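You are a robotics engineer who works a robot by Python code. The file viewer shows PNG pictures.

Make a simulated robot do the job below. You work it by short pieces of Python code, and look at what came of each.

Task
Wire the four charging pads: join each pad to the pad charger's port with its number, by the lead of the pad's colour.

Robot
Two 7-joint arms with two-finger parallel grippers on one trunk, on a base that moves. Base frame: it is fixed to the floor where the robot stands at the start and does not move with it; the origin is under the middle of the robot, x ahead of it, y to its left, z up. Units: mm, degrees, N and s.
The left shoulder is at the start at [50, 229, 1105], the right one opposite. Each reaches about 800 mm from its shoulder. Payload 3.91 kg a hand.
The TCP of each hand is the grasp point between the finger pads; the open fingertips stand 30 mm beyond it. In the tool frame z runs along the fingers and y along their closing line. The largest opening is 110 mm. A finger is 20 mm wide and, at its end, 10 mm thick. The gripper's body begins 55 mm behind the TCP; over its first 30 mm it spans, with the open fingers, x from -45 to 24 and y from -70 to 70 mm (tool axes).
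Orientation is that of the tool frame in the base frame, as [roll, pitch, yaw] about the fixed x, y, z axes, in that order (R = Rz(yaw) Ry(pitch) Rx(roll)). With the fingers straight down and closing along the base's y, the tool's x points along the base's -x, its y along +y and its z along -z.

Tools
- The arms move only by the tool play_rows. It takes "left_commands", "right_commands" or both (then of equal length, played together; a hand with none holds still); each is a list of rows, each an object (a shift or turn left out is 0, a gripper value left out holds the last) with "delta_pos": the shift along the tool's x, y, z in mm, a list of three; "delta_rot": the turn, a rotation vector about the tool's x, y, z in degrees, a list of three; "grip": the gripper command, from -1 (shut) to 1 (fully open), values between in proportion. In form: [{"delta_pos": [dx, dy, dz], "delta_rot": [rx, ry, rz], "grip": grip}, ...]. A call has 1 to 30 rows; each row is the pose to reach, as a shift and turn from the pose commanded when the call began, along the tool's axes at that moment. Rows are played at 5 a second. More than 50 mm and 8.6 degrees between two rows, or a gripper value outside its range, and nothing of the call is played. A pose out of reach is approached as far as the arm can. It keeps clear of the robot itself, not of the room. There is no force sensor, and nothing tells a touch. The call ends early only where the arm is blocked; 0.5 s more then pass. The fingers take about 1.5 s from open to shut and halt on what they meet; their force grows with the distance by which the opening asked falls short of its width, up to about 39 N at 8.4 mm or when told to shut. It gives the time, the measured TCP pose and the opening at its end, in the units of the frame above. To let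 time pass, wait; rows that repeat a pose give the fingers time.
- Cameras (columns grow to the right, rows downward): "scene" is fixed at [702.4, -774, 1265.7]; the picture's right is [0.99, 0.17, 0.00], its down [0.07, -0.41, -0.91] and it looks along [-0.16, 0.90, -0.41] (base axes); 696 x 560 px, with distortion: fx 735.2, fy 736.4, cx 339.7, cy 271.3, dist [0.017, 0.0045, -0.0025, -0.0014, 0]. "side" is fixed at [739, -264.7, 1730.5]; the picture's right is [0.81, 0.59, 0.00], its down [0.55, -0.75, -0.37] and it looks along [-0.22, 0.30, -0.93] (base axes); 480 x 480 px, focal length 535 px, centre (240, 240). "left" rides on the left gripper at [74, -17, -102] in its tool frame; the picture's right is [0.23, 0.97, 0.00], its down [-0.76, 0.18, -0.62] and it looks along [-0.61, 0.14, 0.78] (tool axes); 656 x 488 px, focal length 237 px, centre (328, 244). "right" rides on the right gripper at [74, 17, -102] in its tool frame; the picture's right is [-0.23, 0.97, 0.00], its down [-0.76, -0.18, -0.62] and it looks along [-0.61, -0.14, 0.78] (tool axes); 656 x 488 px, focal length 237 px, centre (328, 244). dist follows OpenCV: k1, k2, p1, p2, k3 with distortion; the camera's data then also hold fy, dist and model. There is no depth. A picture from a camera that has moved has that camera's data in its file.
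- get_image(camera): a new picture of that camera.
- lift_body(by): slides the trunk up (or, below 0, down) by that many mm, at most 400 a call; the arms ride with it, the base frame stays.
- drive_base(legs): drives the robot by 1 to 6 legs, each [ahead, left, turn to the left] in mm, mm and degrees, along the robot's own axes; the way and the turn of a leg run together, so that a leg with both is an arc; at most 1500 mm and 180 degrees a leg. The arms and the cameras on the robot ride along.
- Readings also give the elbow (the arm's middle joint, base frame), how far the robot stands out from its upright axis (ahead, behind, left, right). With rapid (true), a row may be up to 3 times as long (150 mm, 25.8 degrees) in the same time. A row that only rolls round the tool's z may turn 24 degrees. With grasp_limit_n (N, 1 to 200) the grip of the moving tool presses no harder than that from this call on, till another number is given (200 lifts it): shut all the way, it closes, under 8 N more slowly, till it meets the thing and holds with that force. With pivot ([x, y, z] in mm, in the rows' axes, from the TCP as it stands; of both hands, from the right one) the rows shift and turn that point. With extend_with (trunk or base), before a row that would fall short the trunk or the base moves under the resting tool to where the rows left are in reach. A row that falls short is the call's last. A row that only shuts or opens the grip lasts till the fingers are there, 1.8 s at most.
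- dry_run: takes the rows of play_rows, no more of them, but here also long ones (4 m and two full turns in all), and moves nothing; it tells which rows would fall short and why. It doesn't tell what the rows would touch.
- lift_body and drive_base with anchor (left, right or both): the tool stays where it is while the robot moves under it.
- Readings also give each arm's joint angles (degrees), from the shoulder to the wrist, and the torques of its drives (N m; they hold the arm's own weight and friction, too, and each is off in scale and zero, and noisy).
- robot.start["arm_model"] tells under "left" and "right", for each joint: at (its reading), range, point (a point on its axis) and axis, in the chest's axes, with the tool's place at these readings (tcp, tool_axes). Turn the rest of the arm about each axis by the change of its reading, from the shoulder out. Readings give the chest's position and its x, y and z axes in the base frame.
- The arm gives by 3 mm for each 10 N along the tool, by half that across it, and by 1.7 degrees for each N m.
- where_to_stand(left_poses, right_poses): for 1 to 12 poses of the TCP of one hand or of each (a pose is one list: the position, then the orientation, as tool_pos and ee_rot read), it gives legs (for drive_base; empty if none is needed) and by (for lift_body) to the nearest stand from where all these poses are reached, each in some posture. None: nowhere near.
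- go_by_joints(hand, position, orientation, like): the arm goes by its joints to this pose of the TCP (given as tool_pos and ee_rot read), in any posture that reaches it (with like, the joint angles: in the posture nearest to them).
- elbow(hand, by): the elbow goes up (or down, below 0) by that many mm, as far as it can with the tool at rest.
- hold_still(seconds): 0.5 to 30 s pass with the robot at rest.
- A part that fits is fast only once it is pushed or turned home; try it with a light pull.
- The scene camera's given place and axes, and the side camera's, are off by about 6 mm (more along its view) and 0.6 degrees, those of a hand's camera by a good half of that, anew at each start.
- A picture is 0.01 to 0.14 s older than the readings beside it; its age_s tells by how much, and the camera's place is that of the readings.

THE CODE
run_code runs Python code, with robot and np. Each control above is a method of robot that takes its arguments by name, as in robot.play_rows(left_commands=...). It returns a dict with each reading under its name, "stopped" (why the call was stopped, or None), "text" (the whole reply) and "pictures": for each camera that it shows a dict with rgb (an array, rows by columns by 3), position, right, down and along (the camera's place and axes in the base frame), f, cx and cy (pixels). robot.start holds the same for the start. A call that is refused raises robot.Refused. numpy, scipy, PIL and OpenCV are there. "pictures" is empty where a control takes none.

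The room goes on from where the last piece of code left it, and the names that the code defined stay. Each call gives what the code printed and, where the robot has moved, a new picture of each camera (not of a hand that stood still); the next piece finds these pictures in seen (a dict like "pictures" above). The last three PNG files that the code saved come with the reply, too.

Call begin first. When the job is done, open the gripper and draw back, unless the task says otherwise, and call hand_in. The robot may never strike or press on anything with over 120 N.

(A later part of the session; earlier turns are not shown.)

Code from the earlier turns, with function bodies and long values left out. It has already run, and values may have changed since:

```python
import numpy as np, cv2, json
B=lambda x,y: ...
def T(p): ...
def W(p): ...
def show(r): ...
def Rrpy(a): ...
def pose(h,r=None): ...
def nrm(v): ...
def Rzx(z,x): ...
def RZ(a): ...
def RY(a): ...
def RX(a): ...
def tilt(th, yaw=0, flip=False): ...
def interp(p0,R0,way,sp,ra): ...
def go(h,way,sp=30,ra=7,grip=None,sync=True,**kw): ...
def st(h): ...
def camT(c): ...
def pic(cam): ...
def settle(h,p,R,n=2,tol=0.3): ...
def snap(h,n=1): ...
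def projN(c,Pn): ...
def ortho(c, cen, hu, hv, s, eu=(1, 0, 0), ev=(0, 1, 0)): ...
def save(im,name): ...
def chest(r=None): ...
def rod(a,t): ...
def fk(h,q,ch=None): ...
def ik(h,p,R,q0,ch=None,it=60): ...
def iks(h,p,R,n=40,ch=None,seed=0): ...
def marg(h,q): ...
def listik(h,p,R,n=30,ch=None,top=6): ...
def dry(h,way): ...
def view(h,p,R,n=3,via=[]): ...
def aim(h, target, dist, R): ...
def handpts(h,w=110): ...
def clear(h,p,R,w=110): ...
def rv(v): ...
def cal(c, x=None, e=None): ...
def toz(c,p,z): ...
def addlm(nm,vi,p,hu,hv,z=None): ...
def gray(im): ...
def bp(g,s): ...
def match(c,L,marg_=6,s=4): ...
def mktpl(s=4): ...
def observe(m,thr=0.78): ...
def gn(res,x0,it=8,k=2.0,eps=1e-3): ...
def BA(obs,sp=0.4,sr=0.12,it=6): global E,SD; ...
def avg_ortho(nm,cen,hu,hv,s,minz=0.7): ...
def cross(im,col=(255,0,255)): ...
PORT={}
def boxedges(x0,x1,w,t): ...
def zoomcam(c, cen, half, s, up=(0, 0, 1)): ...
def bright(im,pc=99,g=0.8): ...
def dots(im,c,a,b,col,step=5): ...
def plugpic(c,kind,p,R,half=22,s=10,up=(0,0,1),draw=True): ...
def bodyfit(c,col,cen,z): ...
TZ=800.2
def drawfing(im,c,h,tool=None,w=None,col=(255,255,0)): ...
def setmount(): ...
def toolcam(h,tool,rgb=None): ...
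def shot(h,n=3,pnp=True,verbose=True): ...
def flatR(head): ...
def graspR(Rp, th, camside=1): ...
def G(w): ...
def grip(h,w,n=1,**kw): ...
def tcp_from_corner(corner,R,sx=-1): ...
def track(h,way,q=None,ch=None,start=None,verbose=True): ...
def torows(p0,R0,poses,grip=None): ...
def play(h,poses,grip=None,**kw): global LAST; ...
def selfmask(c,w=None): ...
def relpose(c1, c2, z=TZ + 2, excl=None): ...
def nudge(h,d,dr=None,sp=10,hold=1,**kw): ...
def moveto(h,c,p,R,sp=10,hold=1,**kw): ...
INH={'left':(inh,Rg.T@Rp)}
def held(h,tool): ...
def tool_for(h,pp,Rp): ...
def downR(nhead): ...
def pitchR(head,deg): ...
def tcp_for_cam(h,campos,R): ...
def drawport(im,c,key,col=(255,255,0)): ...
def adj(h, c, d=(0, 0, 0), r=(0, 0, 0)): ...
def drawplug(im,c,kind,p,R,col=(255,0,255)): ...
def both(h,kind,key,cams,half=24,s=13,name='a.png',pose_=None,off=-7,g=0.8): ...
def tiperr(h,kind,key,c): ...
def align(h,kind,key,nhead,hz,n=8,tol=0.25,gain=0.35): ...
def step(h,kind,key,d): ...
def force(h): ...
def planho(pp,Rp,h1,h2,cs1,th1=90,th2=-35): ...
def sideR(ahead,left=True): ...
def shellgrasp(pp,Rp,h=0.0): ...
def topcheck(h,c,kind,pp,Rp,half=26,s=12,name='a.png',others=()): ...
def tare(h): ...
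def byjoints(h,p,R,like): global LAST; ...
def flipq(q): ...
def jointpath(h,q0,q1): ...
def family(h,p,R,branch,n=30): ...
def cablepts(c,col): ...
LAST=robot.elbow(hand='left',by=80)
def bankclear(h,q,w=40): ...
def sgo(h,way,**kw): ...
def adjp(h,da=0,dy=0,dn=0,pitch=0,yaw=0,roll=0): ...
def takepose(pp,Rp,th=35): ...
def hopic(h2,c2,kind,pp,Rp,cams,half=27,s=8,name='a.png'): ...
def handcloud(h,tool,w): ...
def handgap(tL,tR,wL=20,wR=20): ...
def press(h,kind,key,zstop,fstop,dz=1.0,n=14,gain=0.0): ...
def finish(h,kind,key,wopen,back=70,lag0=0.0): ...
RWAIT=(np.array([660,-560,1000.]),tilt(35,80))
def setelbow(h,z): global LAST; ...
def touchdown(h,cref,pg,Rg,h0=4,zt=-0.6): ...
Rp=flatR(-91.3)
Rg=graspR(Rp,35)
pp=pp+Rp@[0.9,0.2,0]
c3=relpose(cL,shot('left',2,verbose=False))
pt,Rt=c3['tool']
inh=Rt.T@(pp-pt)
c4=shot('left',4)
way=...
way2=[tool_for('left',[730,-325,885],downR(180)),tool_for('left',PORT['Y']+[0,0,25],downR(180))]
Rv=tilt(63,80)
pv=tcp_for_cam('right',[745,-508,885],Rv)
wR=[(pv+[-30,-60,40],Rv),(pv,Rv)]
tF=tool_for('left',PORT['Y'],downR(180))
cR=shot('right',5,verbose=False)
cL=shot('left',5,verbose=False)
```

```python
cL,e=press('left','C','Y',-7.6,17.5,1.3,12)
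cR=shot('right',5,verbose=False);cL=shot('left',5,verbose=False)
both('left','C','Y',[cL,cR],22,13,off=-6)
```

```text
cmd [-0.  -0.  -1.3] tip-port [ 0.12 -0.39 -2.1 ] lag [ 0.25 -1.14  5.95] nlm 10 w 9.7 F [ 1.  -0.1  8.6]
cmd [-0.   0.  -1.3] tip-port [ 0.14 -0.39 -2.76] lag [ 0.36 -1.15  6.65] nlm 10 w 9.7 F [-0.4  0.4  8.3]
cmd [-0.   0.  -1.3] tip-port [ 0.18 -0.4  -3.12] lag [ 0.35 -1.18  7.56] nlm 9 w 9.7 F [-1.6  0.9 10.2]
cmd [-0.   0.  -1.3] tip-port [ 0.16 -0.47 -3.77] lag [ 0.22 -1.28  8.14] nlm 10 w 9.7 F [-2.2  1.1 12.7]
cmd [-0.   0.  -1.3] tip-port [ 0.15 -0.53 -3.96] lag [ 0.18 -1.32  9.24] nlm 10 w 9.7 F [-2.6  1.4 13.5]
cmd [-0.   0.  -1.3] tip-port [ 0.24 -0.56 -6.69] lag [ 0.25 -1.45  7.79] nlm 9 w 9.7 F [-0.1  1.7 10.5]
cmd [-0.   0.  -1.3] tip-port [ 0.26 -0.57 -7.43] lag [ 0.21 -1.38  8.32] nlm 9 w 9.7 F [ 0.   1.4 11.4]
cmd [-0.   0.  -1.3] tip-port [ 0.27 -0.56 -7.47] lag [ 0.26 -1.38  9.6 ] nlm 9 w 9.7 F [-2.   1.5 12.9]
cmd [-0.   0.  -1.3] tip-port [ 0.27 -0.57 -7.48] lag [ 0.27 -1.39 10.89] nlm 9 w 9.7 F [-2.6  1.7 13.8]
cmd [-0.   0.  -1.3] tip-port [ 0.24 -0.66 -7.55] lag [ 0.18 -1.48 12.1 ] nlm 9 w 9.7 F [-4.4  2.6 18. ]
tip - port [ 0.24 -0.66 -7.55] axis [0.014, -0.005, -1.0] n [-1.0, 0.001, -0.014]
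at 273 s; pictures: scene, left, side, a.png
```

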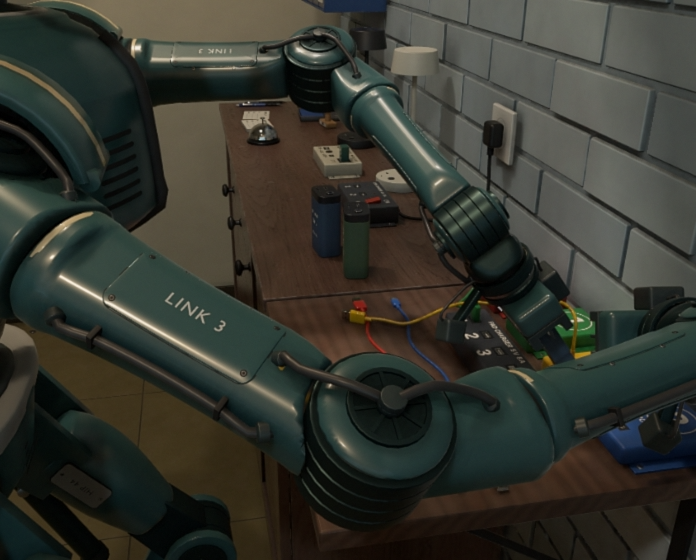

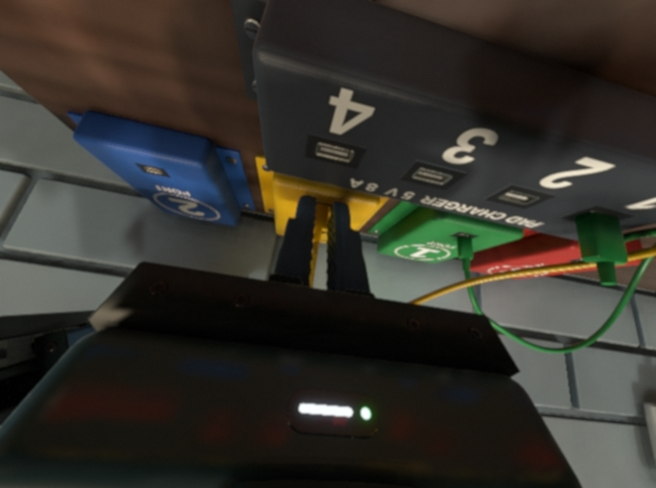

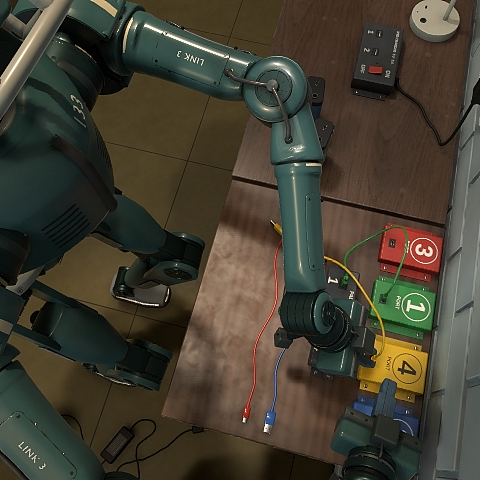

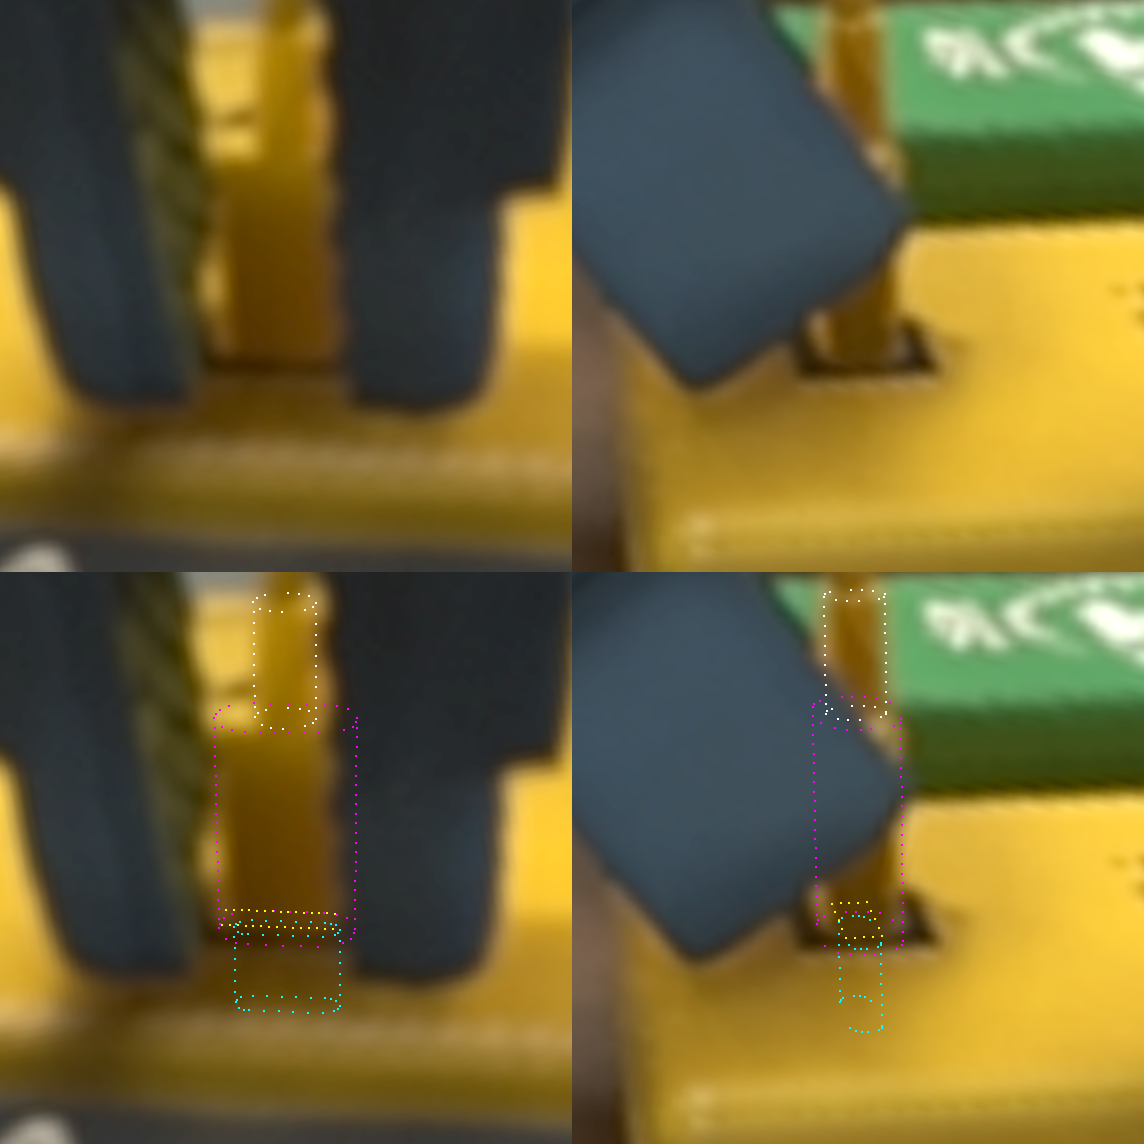

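```python
finish('left','C','Y',22,back=80,lag0=2.2)
sgo('right',[(pv+[-30,-60,40],Rv),RWAIT],sync=False)
sgo('left',[([660,-290,985],tilt(20,0)),([600,-140,945],tilt(0,0))],grip=G(70),sync=False);st('left')
cA=shot('left',4);sd_=shot('side',4);sc=shot('scene',4)
cen=[570,-115,806]
save(np.hstack([cross(ortho(cA,cen,40,40,6)),bright(zoomcam(cA,cen,40,6)['rgb']),bright(zoomcam(sc,cen,40,6)['rgb'])]),'a.png')
```

```text
cmd [0.   0.   5.94] tip-port [ 0.26 -0.61 -7.64] lag [ 0.57 -1.49  6.28] nlm 9 w 9.7 F [-2.2  1.6  7. ]
cmd [0.   0.   3.96] tip-port [ 0.2  -0.62 -7.63] lag [ 0.77 -1.49  2.47] nlm 9 w 9.7 F [-2.   1.4  2.2]
cmd [0.  0.  2.2] tip-port [ 0.15 -0.67 -7.59] lag [ 0.92 -1.34  0.43] nlm 9 w 9.7 F [-0.9 -1.6 -5.2]
moved under pull 0.04075286133013378
left p [ 598.44 -138.85  946.2 ] err [-1.56  1.15  1.2 ] rot err [-0.4 -0.2 -0.1] w 70.1 q [106.0, 32.3, -104.6, 106.9, -78.7, 80.2, -107.5] elb [ 489.42  136.14 1180.3 ]
left pnp n 5 med px 0.02 corr [-0.46 -0.33  0.17  0.01  0.06 -0.03] sd [0.22 0.18 0.34]
left tool [ 598.93 -139.5   945.47] vs cmd [-1.07  0.5   0.47] [-0.41 -0.17 -0.01]
at 283 s; pictures: scene, right, left, side, a.png
```

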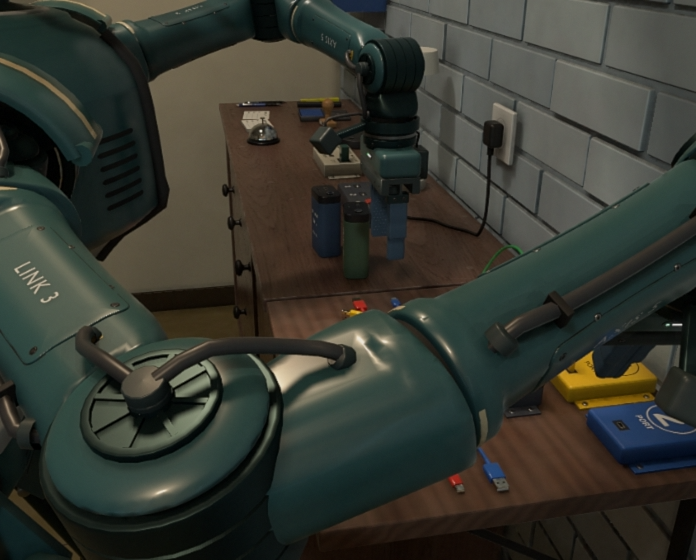

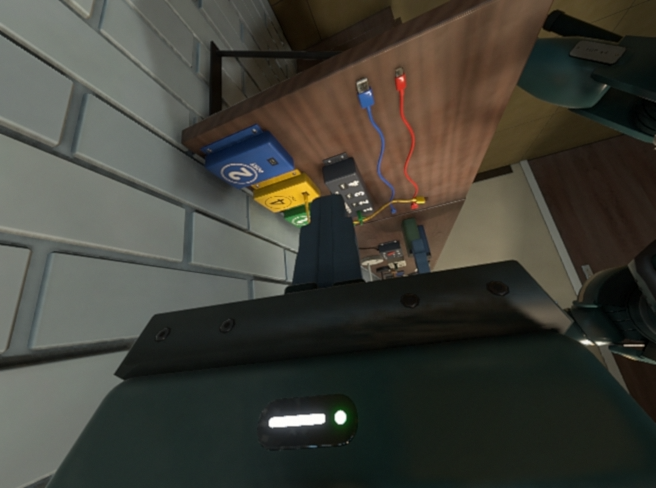

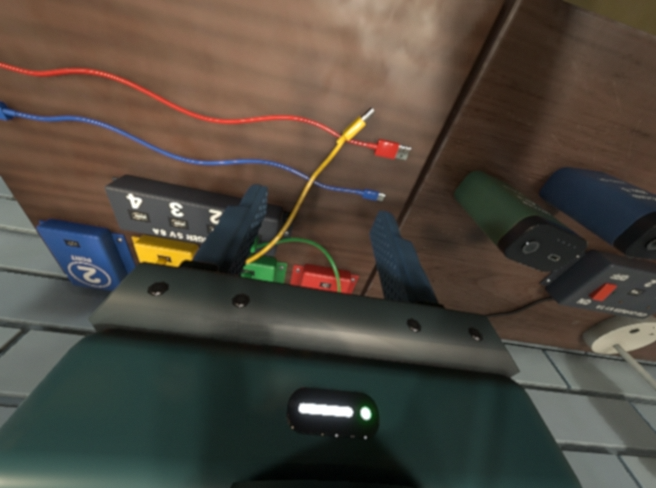

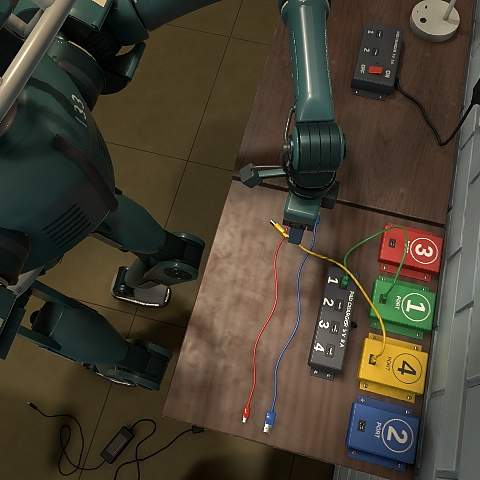

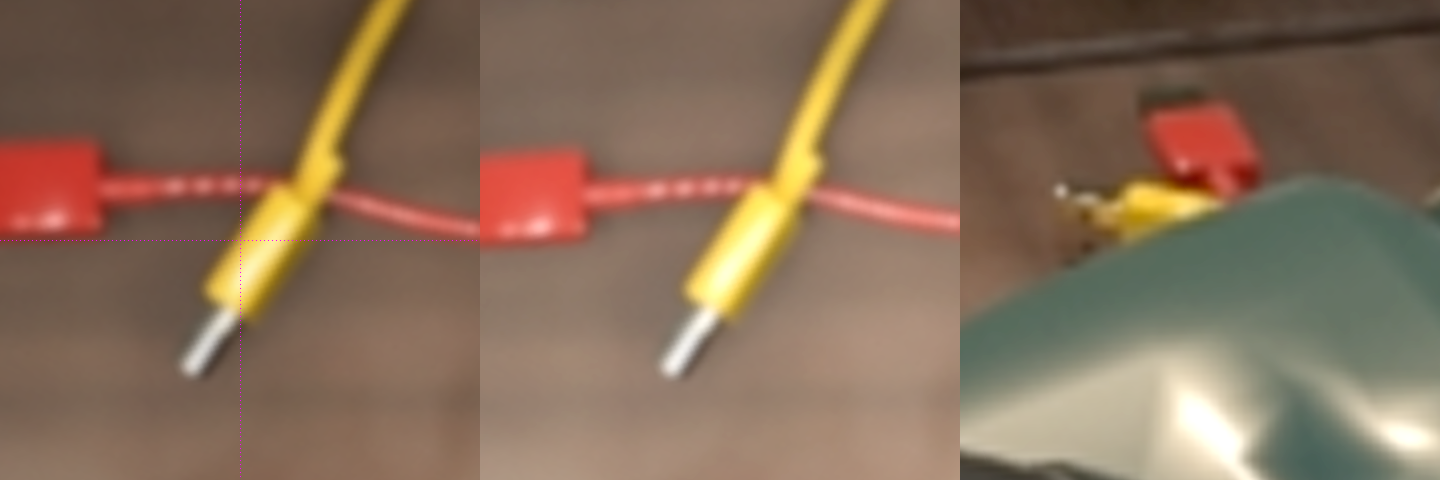

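```python
sgo('left',([570,-60,1020],tilt(0,70)),sync=False,grip=G(30));st('left')
Rv=tilt(55,70);pv=tcp_for_cam('right',[495,-255,885],Rv)
wR=[([570,-380,980],tilt(45,75)),(pv+[0,-20,40],Rv),(pv,Rv)];track('right',wR)
print(pv,clear('right',pv,Rv,60),min(handgap(pose('left'),t,30,60) for t in interp(*pose('right'),wR,30,8)))
sgo('right',wR,sp=22,sync=False,grip=G(50));st('right')
cR=shot('right',6);cL=shot('left',4)
save(np.hstack([bright(zoomcam(cR,[563,-110,808],26,12)['rgb'],99.7,.8),bright(zoomcam(cL,[563,-110,808],26,12)['rgb'])]),'a.png')
```

```text
left p [ 568.52  -59.45 1022.5 ] err [-1.48  0.55  2.5 ] rot err [-0.38 -0.18  0.2 ] w 30.0 q [120.9, 47.3, -107.2, 115.2, -68.8, 86.7, -45.1] elb [ 422.77  201.19 1220.4 ]
   [ 68.  66. -64. 125. 102. -57. -23.] e 0.0 elbow [ 353. -743. 1065.]
   [ 61.  29. -76. 122.  50. -50.  22.] e 0.0 elbow [ 469. -600.  978.]
   [ 57.  25. -79. 118.  43. -47.  22.] e 0.0 elbow [ 464. -582.  954.]
  worst (15.98421641297216, array([ 67.,  54., -69., 128.,  83., -51.,  -4.]))
[ 554.02 -140.28  887.41] wall 259, low(body) z 853, low(tips) z 862 91.709220875492
right p [ 553.8  -139.52  888.7 ] err [-0.22  0.76  1.29] rot err [-0.25 -0.09  0.05] w 50.3 q [55.8, 24.7, -77.3, 117.7, 43.4, -48.9, 21.1] elb [ 467.38 -582.94  948.7 ]
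right tool [ 553.33 -139.97  889.02] vs cmd [-0.69  0.31  1.61] [-0.24 -0.12  0.05]
left pnp n 2 med px 0.06 corr [-0.09 -0.3  -0.2  -0.02  0.05 -0.09] sd [0.39 0.34 0.44]
left tool [ 568.88  -59.69 1021.82] vs cmd [-1.12  0.31  1.82] [-0.27 -0.06  0.05]
at 291 s; pictures: scene, right, left, side, a.png
```

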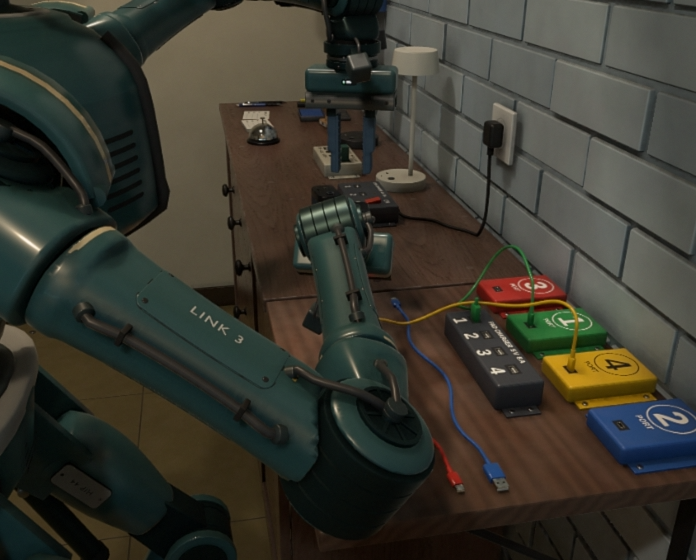

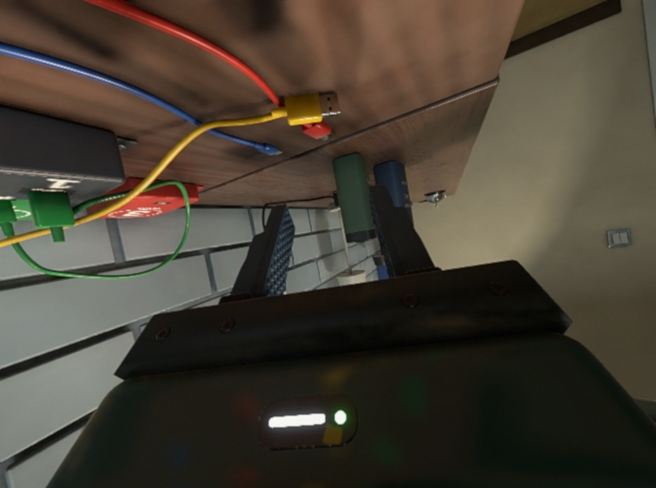

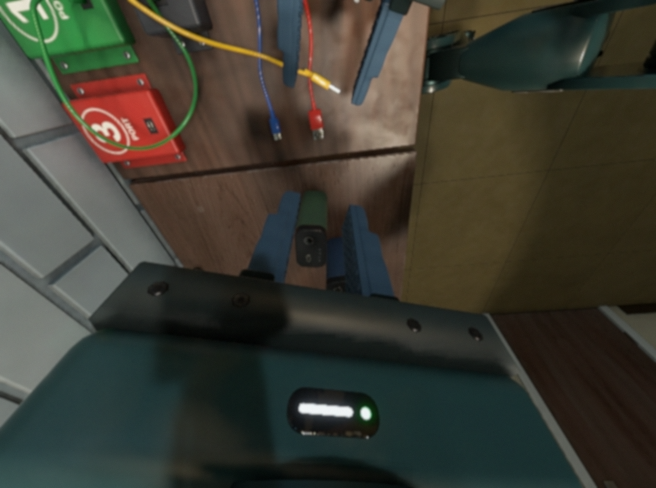

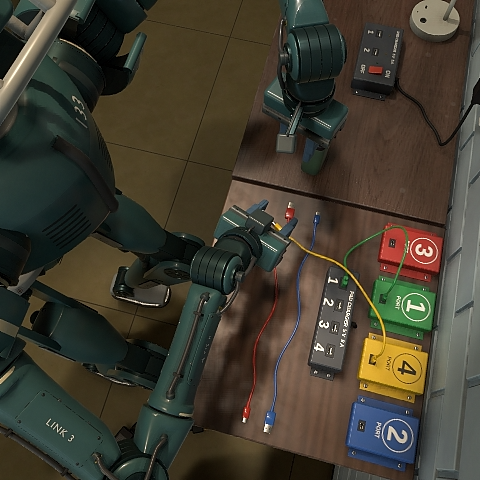

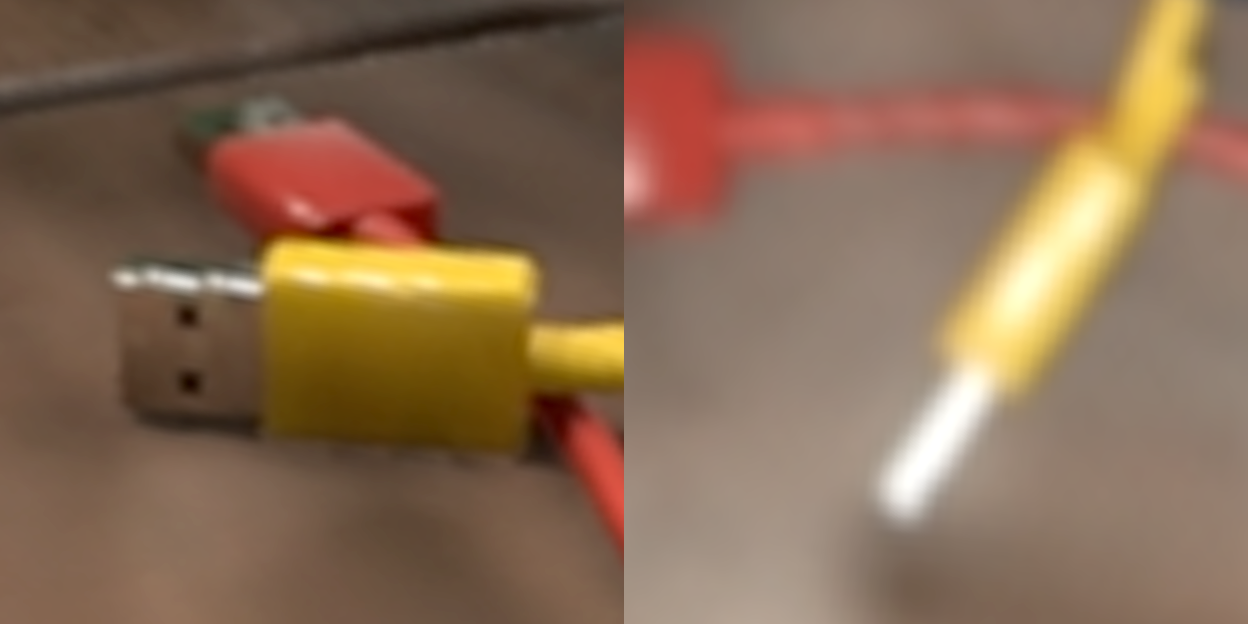

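```python
def edgeR(head,nleft):
    a=RZ(head)@[1,0,0];n=RZ(head+(90 if nleft else -90))@[1,0,0];return np.array([a,np.cross(n,a),n]).T
pp=np.array([559.0,-108.6,TZ+7.9]);Rp=edgeR(148,True)
both(None,'A',None,[cA,cR,cL],24,9,pose_=(pp,Rp),off=-6)
TH_E=48
Rg=graspR(flatR(148),TH_E);pg=tcp_from_corner(pp+Rp[:,0]*-16.5+[0,0,-7.9+4.5],Rg);print(pg,clear('right',pg,Rg,20))
INH['right']=(Rg.T@(pp-pg),Rg.T@Rp)
wP=[([590,-200,980],tilt(20,60)),([620,-170,980],tilt(0,10)),(pg+[15,-10,90],Rg),(pg+[0,0,25],Rg)]
print(tool_for('right',PORT['4'],downR(0))[1].T)
def genR(head,pitch): # plug with up = -y, a heading, pitched down
    return RZ(head)@RY(pitch)@edgeR(0,True)
wQ=[tool_for('right',[570,-130,880],genR(140,10)),tool_for('right',[570,-280,910],genR(115,50)),tool_for('right',[590,-470,890],genR(95,80)),tool_for('right',[680,-380,890],downR(0)),tool_for('right',PORT['4']+[0,0,20],downR(0))]
track('right',wP+[(pg,Rg)]+wQ)
```

```text
[ 583.71 -124.04  833.69] wall 130, low(body) z 844, low(tips) z 805
[[ 0.   -0.67 -0.74]
 [-1.    0.    0.  ]
 [ 0.    0.74 -0.67]]
   [ 82.  17. -72. 106.  78. -89.  25.] e 0.0 elbow [ 520. -542. 1072.]
   [  87.   -0.  -74.   78.   83. -104.   66.] e 0.0 elbow [ 531. -448. 1097.]
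   [  71.   -4.  -64.   57.  102. -101.   94.] e 0.0 elbow [ 516. -429. 1019.]
   [ 65.  -4. -68.  57.  99. -96.  91.] e 0.0 elbow [ 504. -426.  987.]
   [ 63.  -5. -69.  54.  97. -94.  88.] e 0.0 elbow [ 500. -423.  978.]
   [ 70.   3. -68.  73.  95. -95. 108.] e 0.0 elbow [ 516. -464. 1011.]
   [  83.   18.  -77.  106.   82. -109.  150.] e 0.0 elbow [ 519. -547. 1075.]
   [  97.   32. -104.  110.   80. -114.  161.] e 0.0 elbow [ 493. -615. 1135.]
   [  93.   51. -105.   87.  140.  -56.  -76.] e 0.0 elbow [ 428. -697. 1113.]
   [  88.   41. -106.   82.  140.  -50.  -75.] e 0.0 elbow [ 465. -658. 1097.]
  worst (1.0, array([  85.,   23.,  -82.,  109.,   80., -114.,  154.]))
at 291 s; pictures: a.png
```

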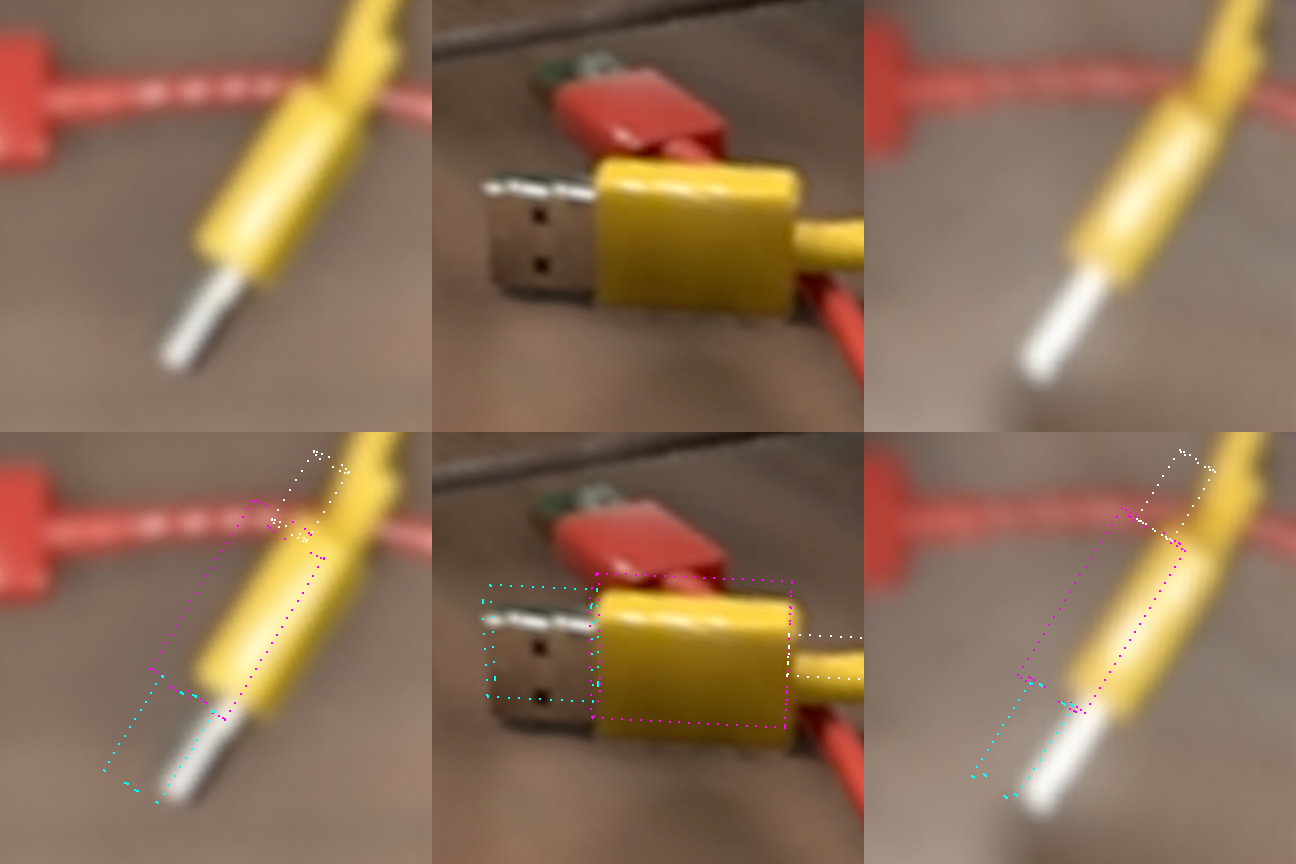

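```python
pp=pp+Rp@[-0.5,0,4.8]
Rg=graspR(flatR(148),TH_E);pg=tcp_from_corner(pp+Rp[:,0]*-16.5+[0,0,-7.9+4.5],Rg);INH['right']=(Rg.T@(pp-pg),Rg.T@Rp)
wP=[([585,-200,960],tilt(25,60)),([620,-170,960],tilt(0,10)),(pg+[15,-10,90],Rg),(pg+[0,0,28],Rg)]
wQ=[tool_for('right',[570,-135,885],genR(150,10)),tool_for('right',[580,-260,915],genR(195,45)),tool_for('right',[580,-480,890],genR(250,80)),tool_for('right',[670,-400,890],downR(0)),tool_for('right',PORT['4']+[0,0,20],downR(0))]
track('right',wP+[(pg,Rg)]+wQ)
LP=(np.array([500,40,1060.]),tilt(0,70))
print(min(handgap(LP,t,30,30) for t in interp(*pose('right'),wP,30,8)))
sgo('left',LP,sync=False)
sgo('right',wP,sp=18,sync=False,grip=G(22));st('right')
cR=shot('right',5);topcheck('right',cR,'A',pp,Rp,others=(cA,),s=8)
```

```text
[ 78.  20. -73. 111.  72. -84.  27.] e 0.0 elbow [ 512. -557. 1051.]
   [  84.   -0.  -74.   78.   80. -104.   66.] e 0.0 elbow [ 530. -448. 1080.]
   [  70.   -3.  -62.   59.  100. -102.   95.] e 0.0 elbow [ 514. -432. 1011.]
   [ 64.  -4. -66.  59.  97. -97.  92.] e 0.0 elbow [ 502. -430.  981.]
   [ 62.  -4. -67.  56.  95. -95.  88.] e 0.0 elbow [ 497. -427.  971.]
   [  71.   -1.  -66.   67.   95. -101.   97.] e 0.0 elbow [ 517. -444. 1016.]
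   [  79.   18.  -72.  104.   80. -106.   67.] e 0.0 elbow [ 517. -545. 1058.]
   [ 52.  80. -56. 119. 107. -59. -41.] e 0.0 elbow [ 279. -769. 1076.]
   [ 59.  51. -56.  89. 113. -74. -63.] e 0.0 elbow [ 402. -699. 1012.]
   [ 60.  39. -61.  82. 106. -69. -61.] e 0.0 elbow [ 443. -648.  991.]
  worst (8.861842957630174, array([  77.,   12.,  -71.,   94.,   85., -106.,   75.]))
110.5514635544462
right p [ 581.18 -128.01  860.  ] err [-0.41  0.37 -1.69] rot err [0.34 0.26 0.07] w 22.0 q [65.7, -2.8, -69.5, 59.2, 100.6, -94.8, 91.3] elb [ 509.03 -436.94  986.8 ]
right tool [ 580.42 -128.42  860.18] vs cmd [-1.18 -0.04 -1.51] [0.25 0.23 0.13]
at 298 s; pictures: scene, right, left, side, a.png
```

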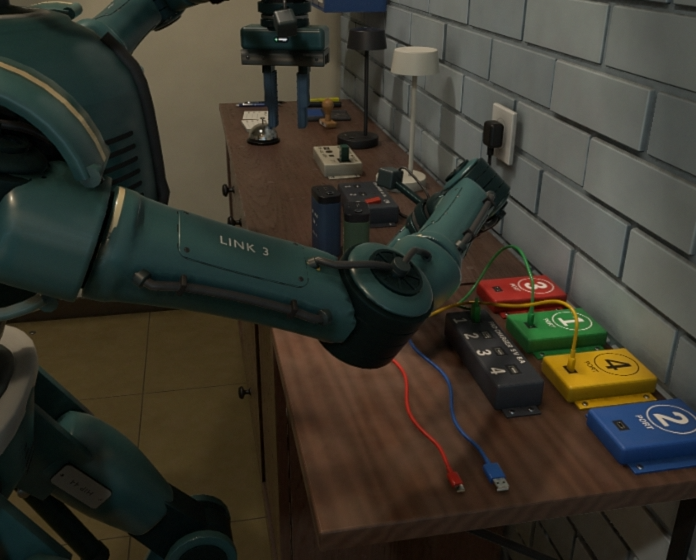

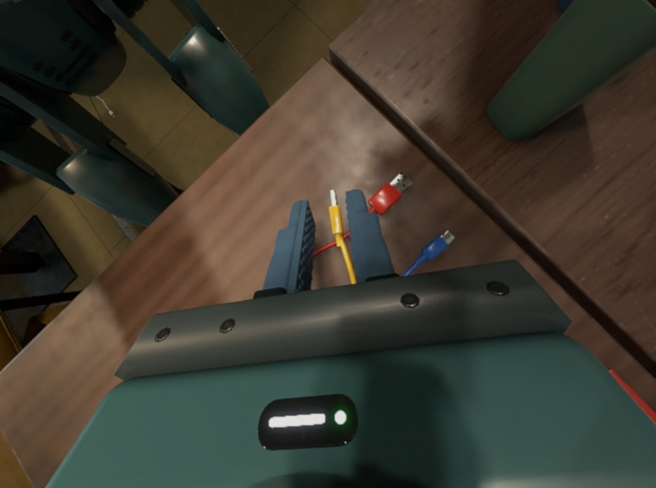

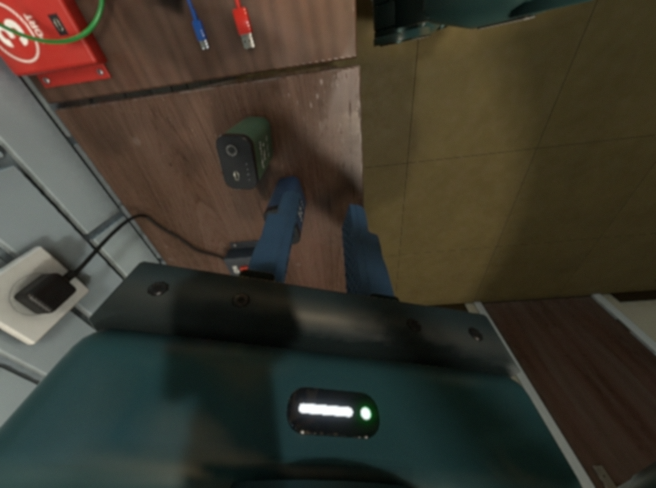

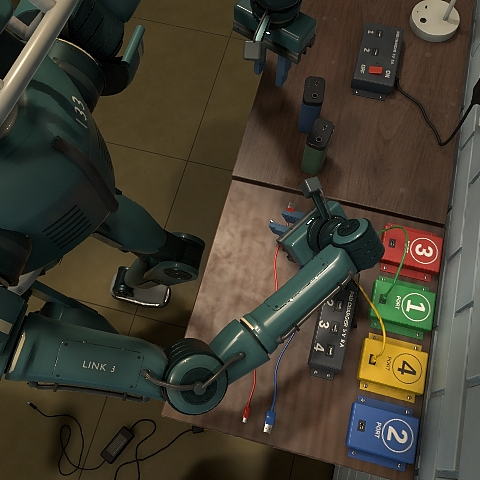

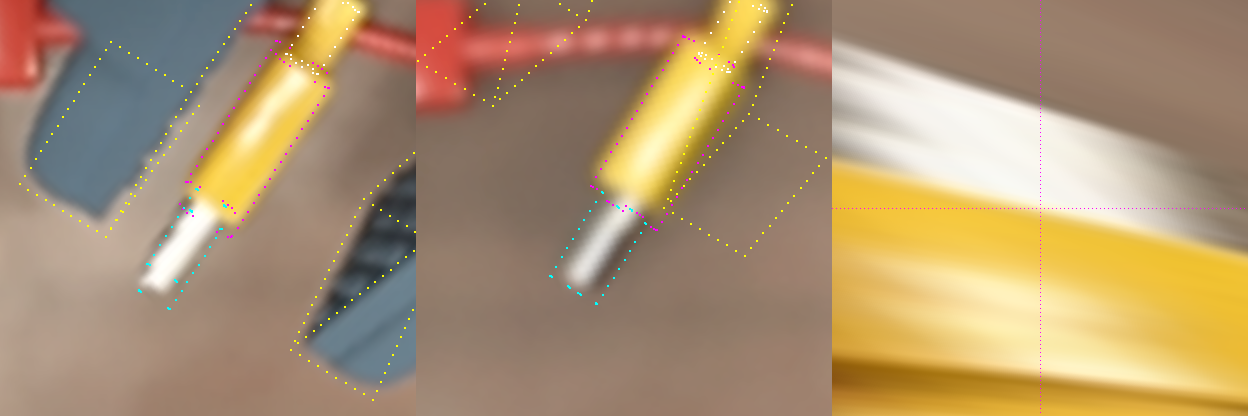

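```python
pp=pp+Rp@[-0.7,0,-0.2];pg=tcp_from_corner(pp+Rp[:,0]*-16.8+[0,0,-7.9+4.5],Rg)
moveto('right',cR,pg+[0,0,8],Rg,sp=6);cR=shot('right',3)
moveto('right',cR,pg,Rg,sp=4);cR=shot('right',4)
print(cR['tool'][0]-pg)
z=zoomcam(cR,pp,26,12);im=bright(z['rgb']);drawplug(im,z,'A',pp,Rp);drawfing(im,z,'right',cR['tool']);save(im,'a.png')
```

```text
right tool [ 582.39 -129.6   842.96] vs cmd [-1.34 -0.9  -0.23] [-0.08  0.01  0.2 ]
right tool [ 582.84 -128.37  834.33] vs cmd [-1.05 -0.54  0.41] [0.22 0.22 0.27]
[0.29 0.36 0.64]
at 300 s; pictures: scene, right, side, a.png
```

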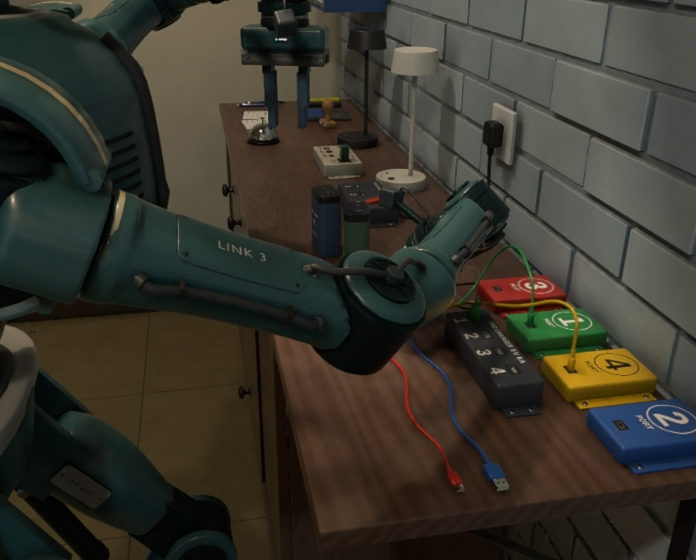

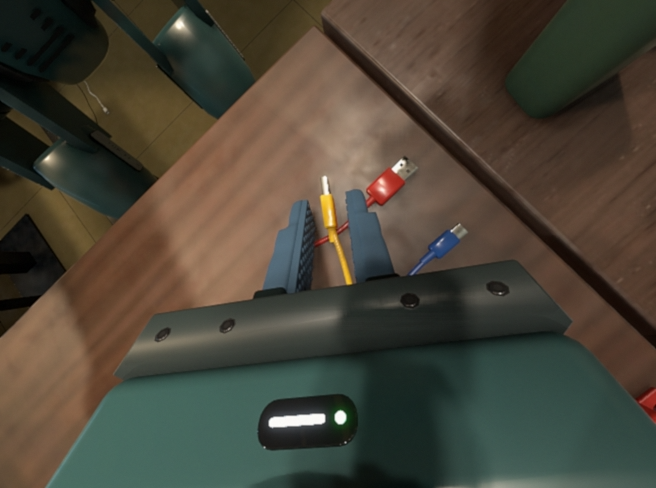

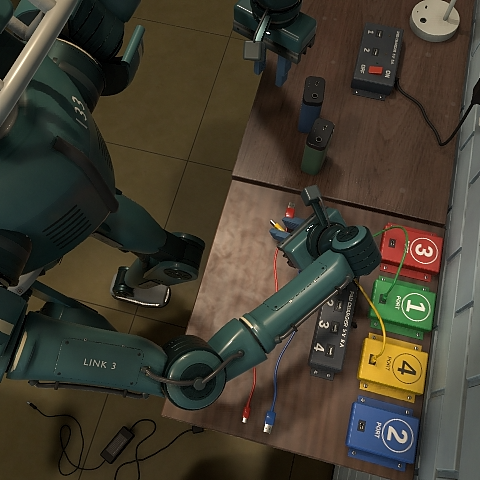

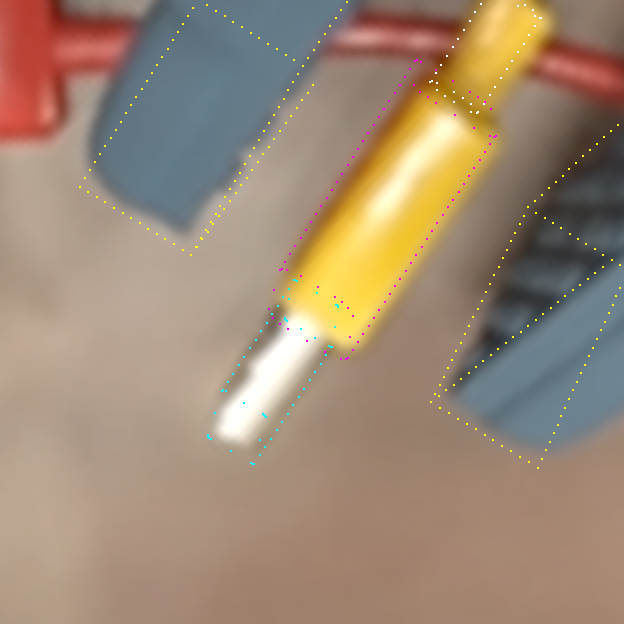

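```python
grip('right',13);grip('right',0,2);print(LAST['right_width'])
c3=shot('right',3);pt,Rt=c3['tool'];inh=Rt.T@(pp-pt);inh[1]=0;INH['right']=(inh,Rg.T@Rp);print(inh)
nudge('right',[4,-4,30],sp=8);print(LAST['right_width'])
wQ=[tool_for('right',[580,-140,900],genR(152,10)),tool_for('right',[590,-230,930],genR(185,40))]
sgo('right',wQ,sp=12,ra=5,sync=False);st('right')
cR=shot('right',4);both('right','A',None,[cR],24,10)
```

```text
6.3
right tool [ 582.77 -128.3   834.28] vs cmd [-1.12 -0.47  0.37] [0.21 0.22 0.28]
[ 4.1   0.   39.15]
6.3
right p [ 595.4  -229.21  968.9 ] err [-0.04  0.31 -0.09] rot err [-0.03  0.3  -0.  ] w 6.3 q [89.4, 12.4, -80.9, 92.3, 91.9, -99.7, 74.9] elb [ 526.62 -516.08 1113.2 ]
right tool [ 595.04 -229.94  968.89] vs cmd [-0.4  -0.42 -0.1 ] [-0.11  0.23 -0.09]
at 306 s; pictures: scene, right, side, a.png
```

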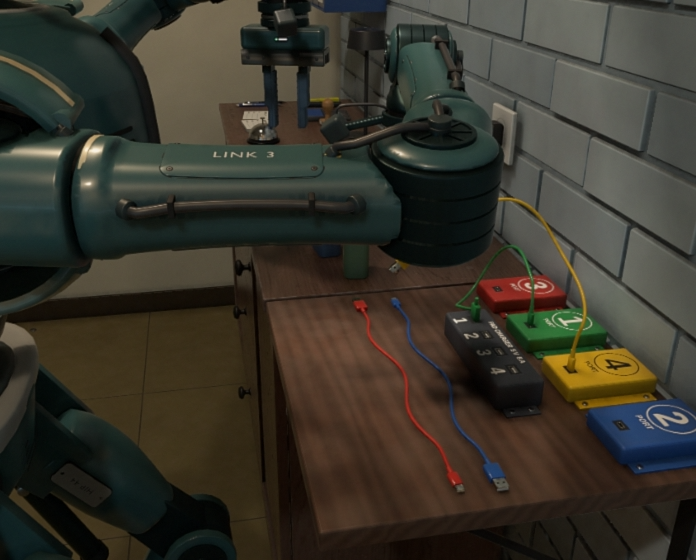

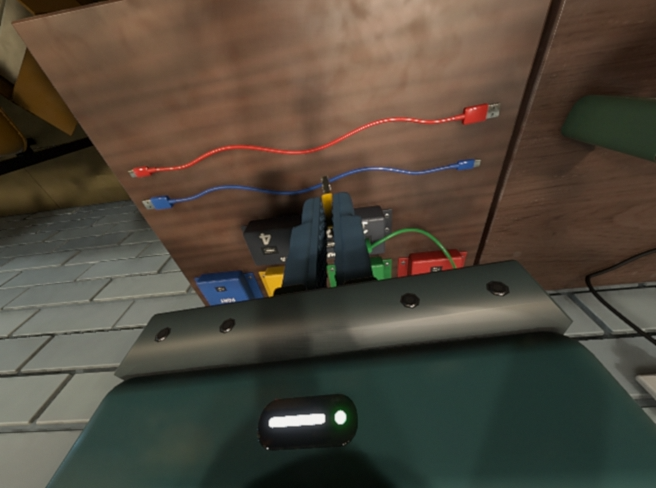

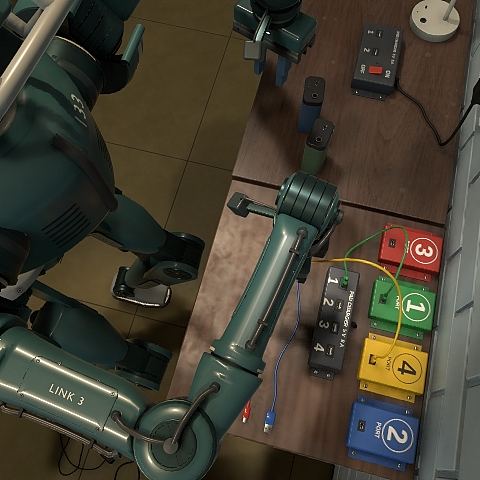

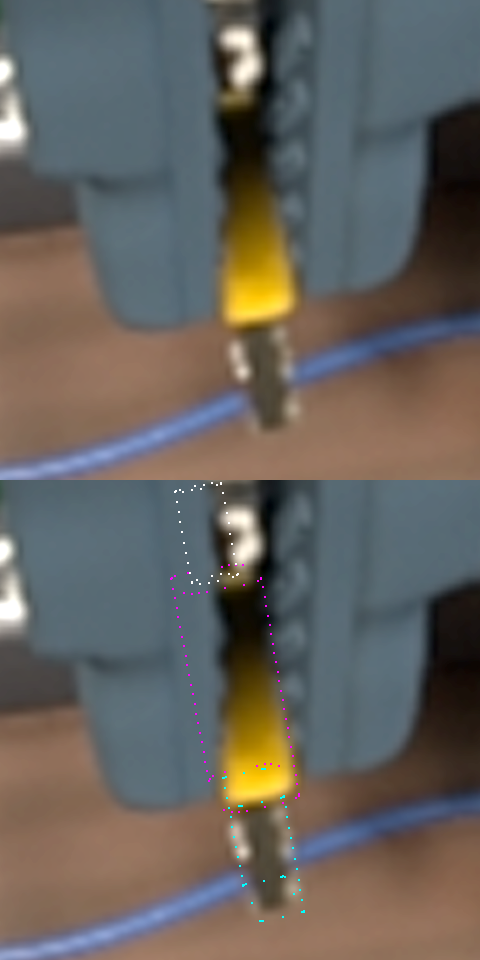

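```python
wQ=[tool_for('right',[560,-380,900],genR(215,60)),tool_for('right',[570,-510,870],genR(245,75)),tool_for('right',[650,-540,870],genR(265,88))]
track('right',wQ)
sgo('right',wQ,sp=14,ra=5,sync=False);st('right')
```

```text
[ 82.  53. -80. 131.  77. -83.  42.] e 0.0 elbow [ 420. -705. 1088.]
   [ 71.  85. -79. 121. 104. -56. -37.] e 0.0 elbow [ 263. -774. 1101.]
   [ 69.  69. -77.  83. 129. -72. -82.] e 0.0 elbow [ 342. -750. 1071.]
  worst (11.67988842344701, array([ 80.,  62., -79., 132.,  78., -76.,  29.]))
right p [ 647.3 -566.4  900.4] err [-0.5  -1.18  0.25] rot err [ 0.31  0.11 -0.36] w 6.3 q [66.3, 69.1, -73.4, 83.2, 128.5, -72.6, -82.0] elb [ 340.87 -751.07 1067.6 ]
at 313 s; pictures: scene, right, side
```

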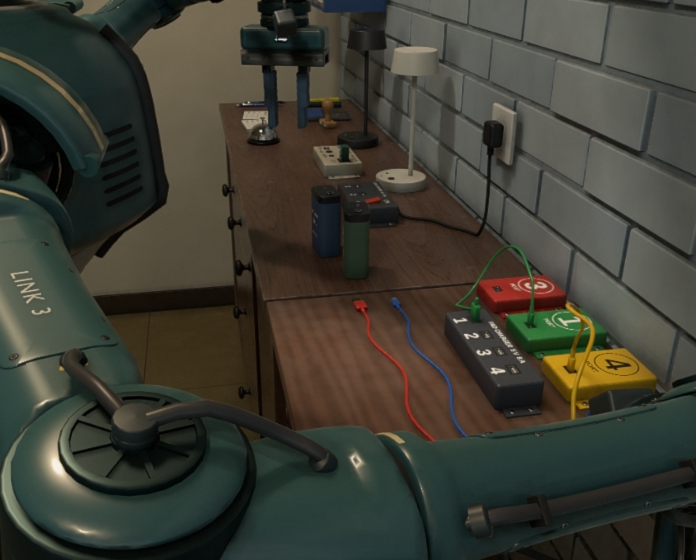

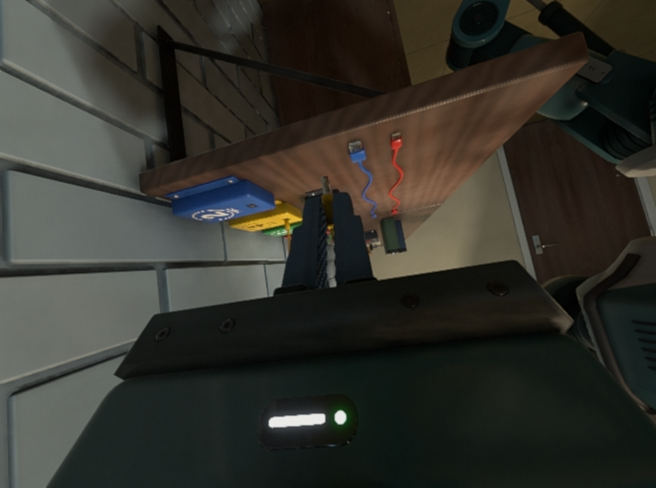

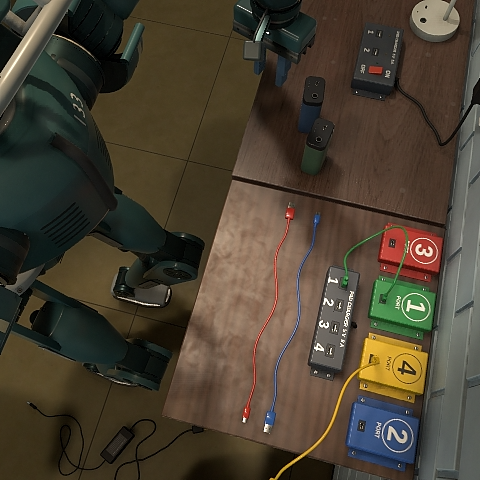

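```python
wQ=[tool_for('right',[690,-450,875],downR(0)),tool_for('right',PORT['4']+[0,-40,45],downR(0))]
sgo('right',wQ,sp=12,ra=5,sync=False);st('right')
```

```text
right p [ 698.51 -390.33  910.1 ] err [ 0.26 -1.03  1.45] rot err [0.1 0.  0. ] w 6.3 q [70.8, 46.4, -74.6, 81.9, 120.1, -65.5, -66.9] elb [ 436.24 -680.58 1044.3 ]
at 317 s; pictures: scene, right, side
```

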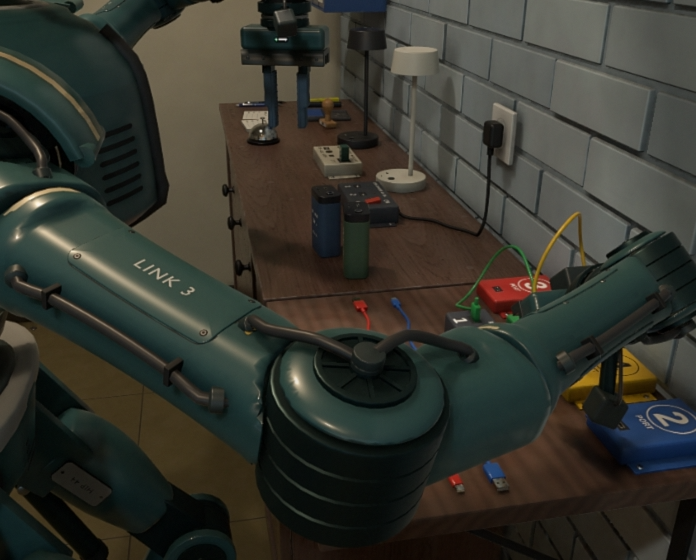

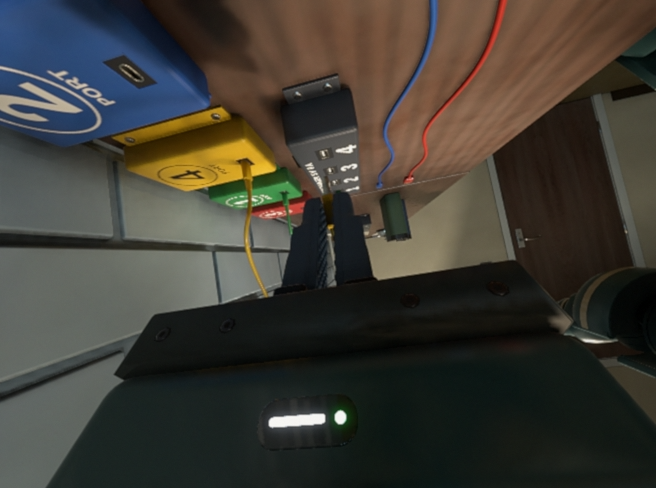

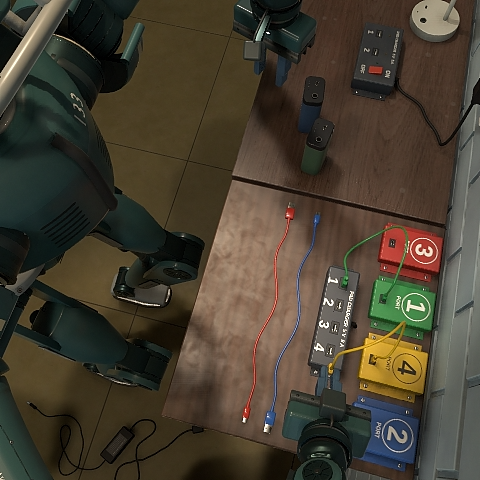

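```python
sgo('right',[tool_for('right',PORT['4']+[0,-8,35],downR(0)),tool_for('right',PORT['4']+[0,0,22],downR(0))],sp=8,sync=False);st('right')
Rv=tilt(58,-32);pv=tcp_for_cam('left',[520,-235,895],Rv);print(pv,clear('left',pv,Rv,0))
wL=[([540,-80,1030],tilt(10,10)),(pv+[-20,40,70],tilt(45,-30)),(pv,Rv)];track('left',wL)
print(handgap((pv,Rv),tool_for('right',PORT['4'],downR(0)),0,8),handgap((pv,Rv),pose('right'),0,8),projN(toolcam('left',(pv,Rv)),PORT['4']))
```

```text
right p [ 697.78 -348.89  885.7 ] err [-0.47  0.41  0.05] rot err [0.1 0.  0. ] w 6.3 q [69.2, 41.6, -76.8, 81.5, 117.4, -60.4, -64.9] elb [ 453.45 -659.03 1034.  ]
[ 639.45 -293.3   905.79] wall 201, low(body) z 865, low(tips) z 881
   [ 120.   47. -101.  127.  -77.   86.  -92.] e 0.0 elbow [ 426.  203. 1226.]
   [ 106.   25. -107.  122. -130.   60.  -96.] e 0.0 elbow [ 506.  103. 1193.]
   [  91.   19. -113.  115. -163.   60.  -83.] e 0.7 elbow [ 526.   71. 1116.]
  worst (1.0, array([  91.,   19., -113.,  115., -163.,   60.,  -83.]))
34.84581749513074 21.88739856994897 [337.46 144.92]
at 319 s; pictures: scene, right, side
```

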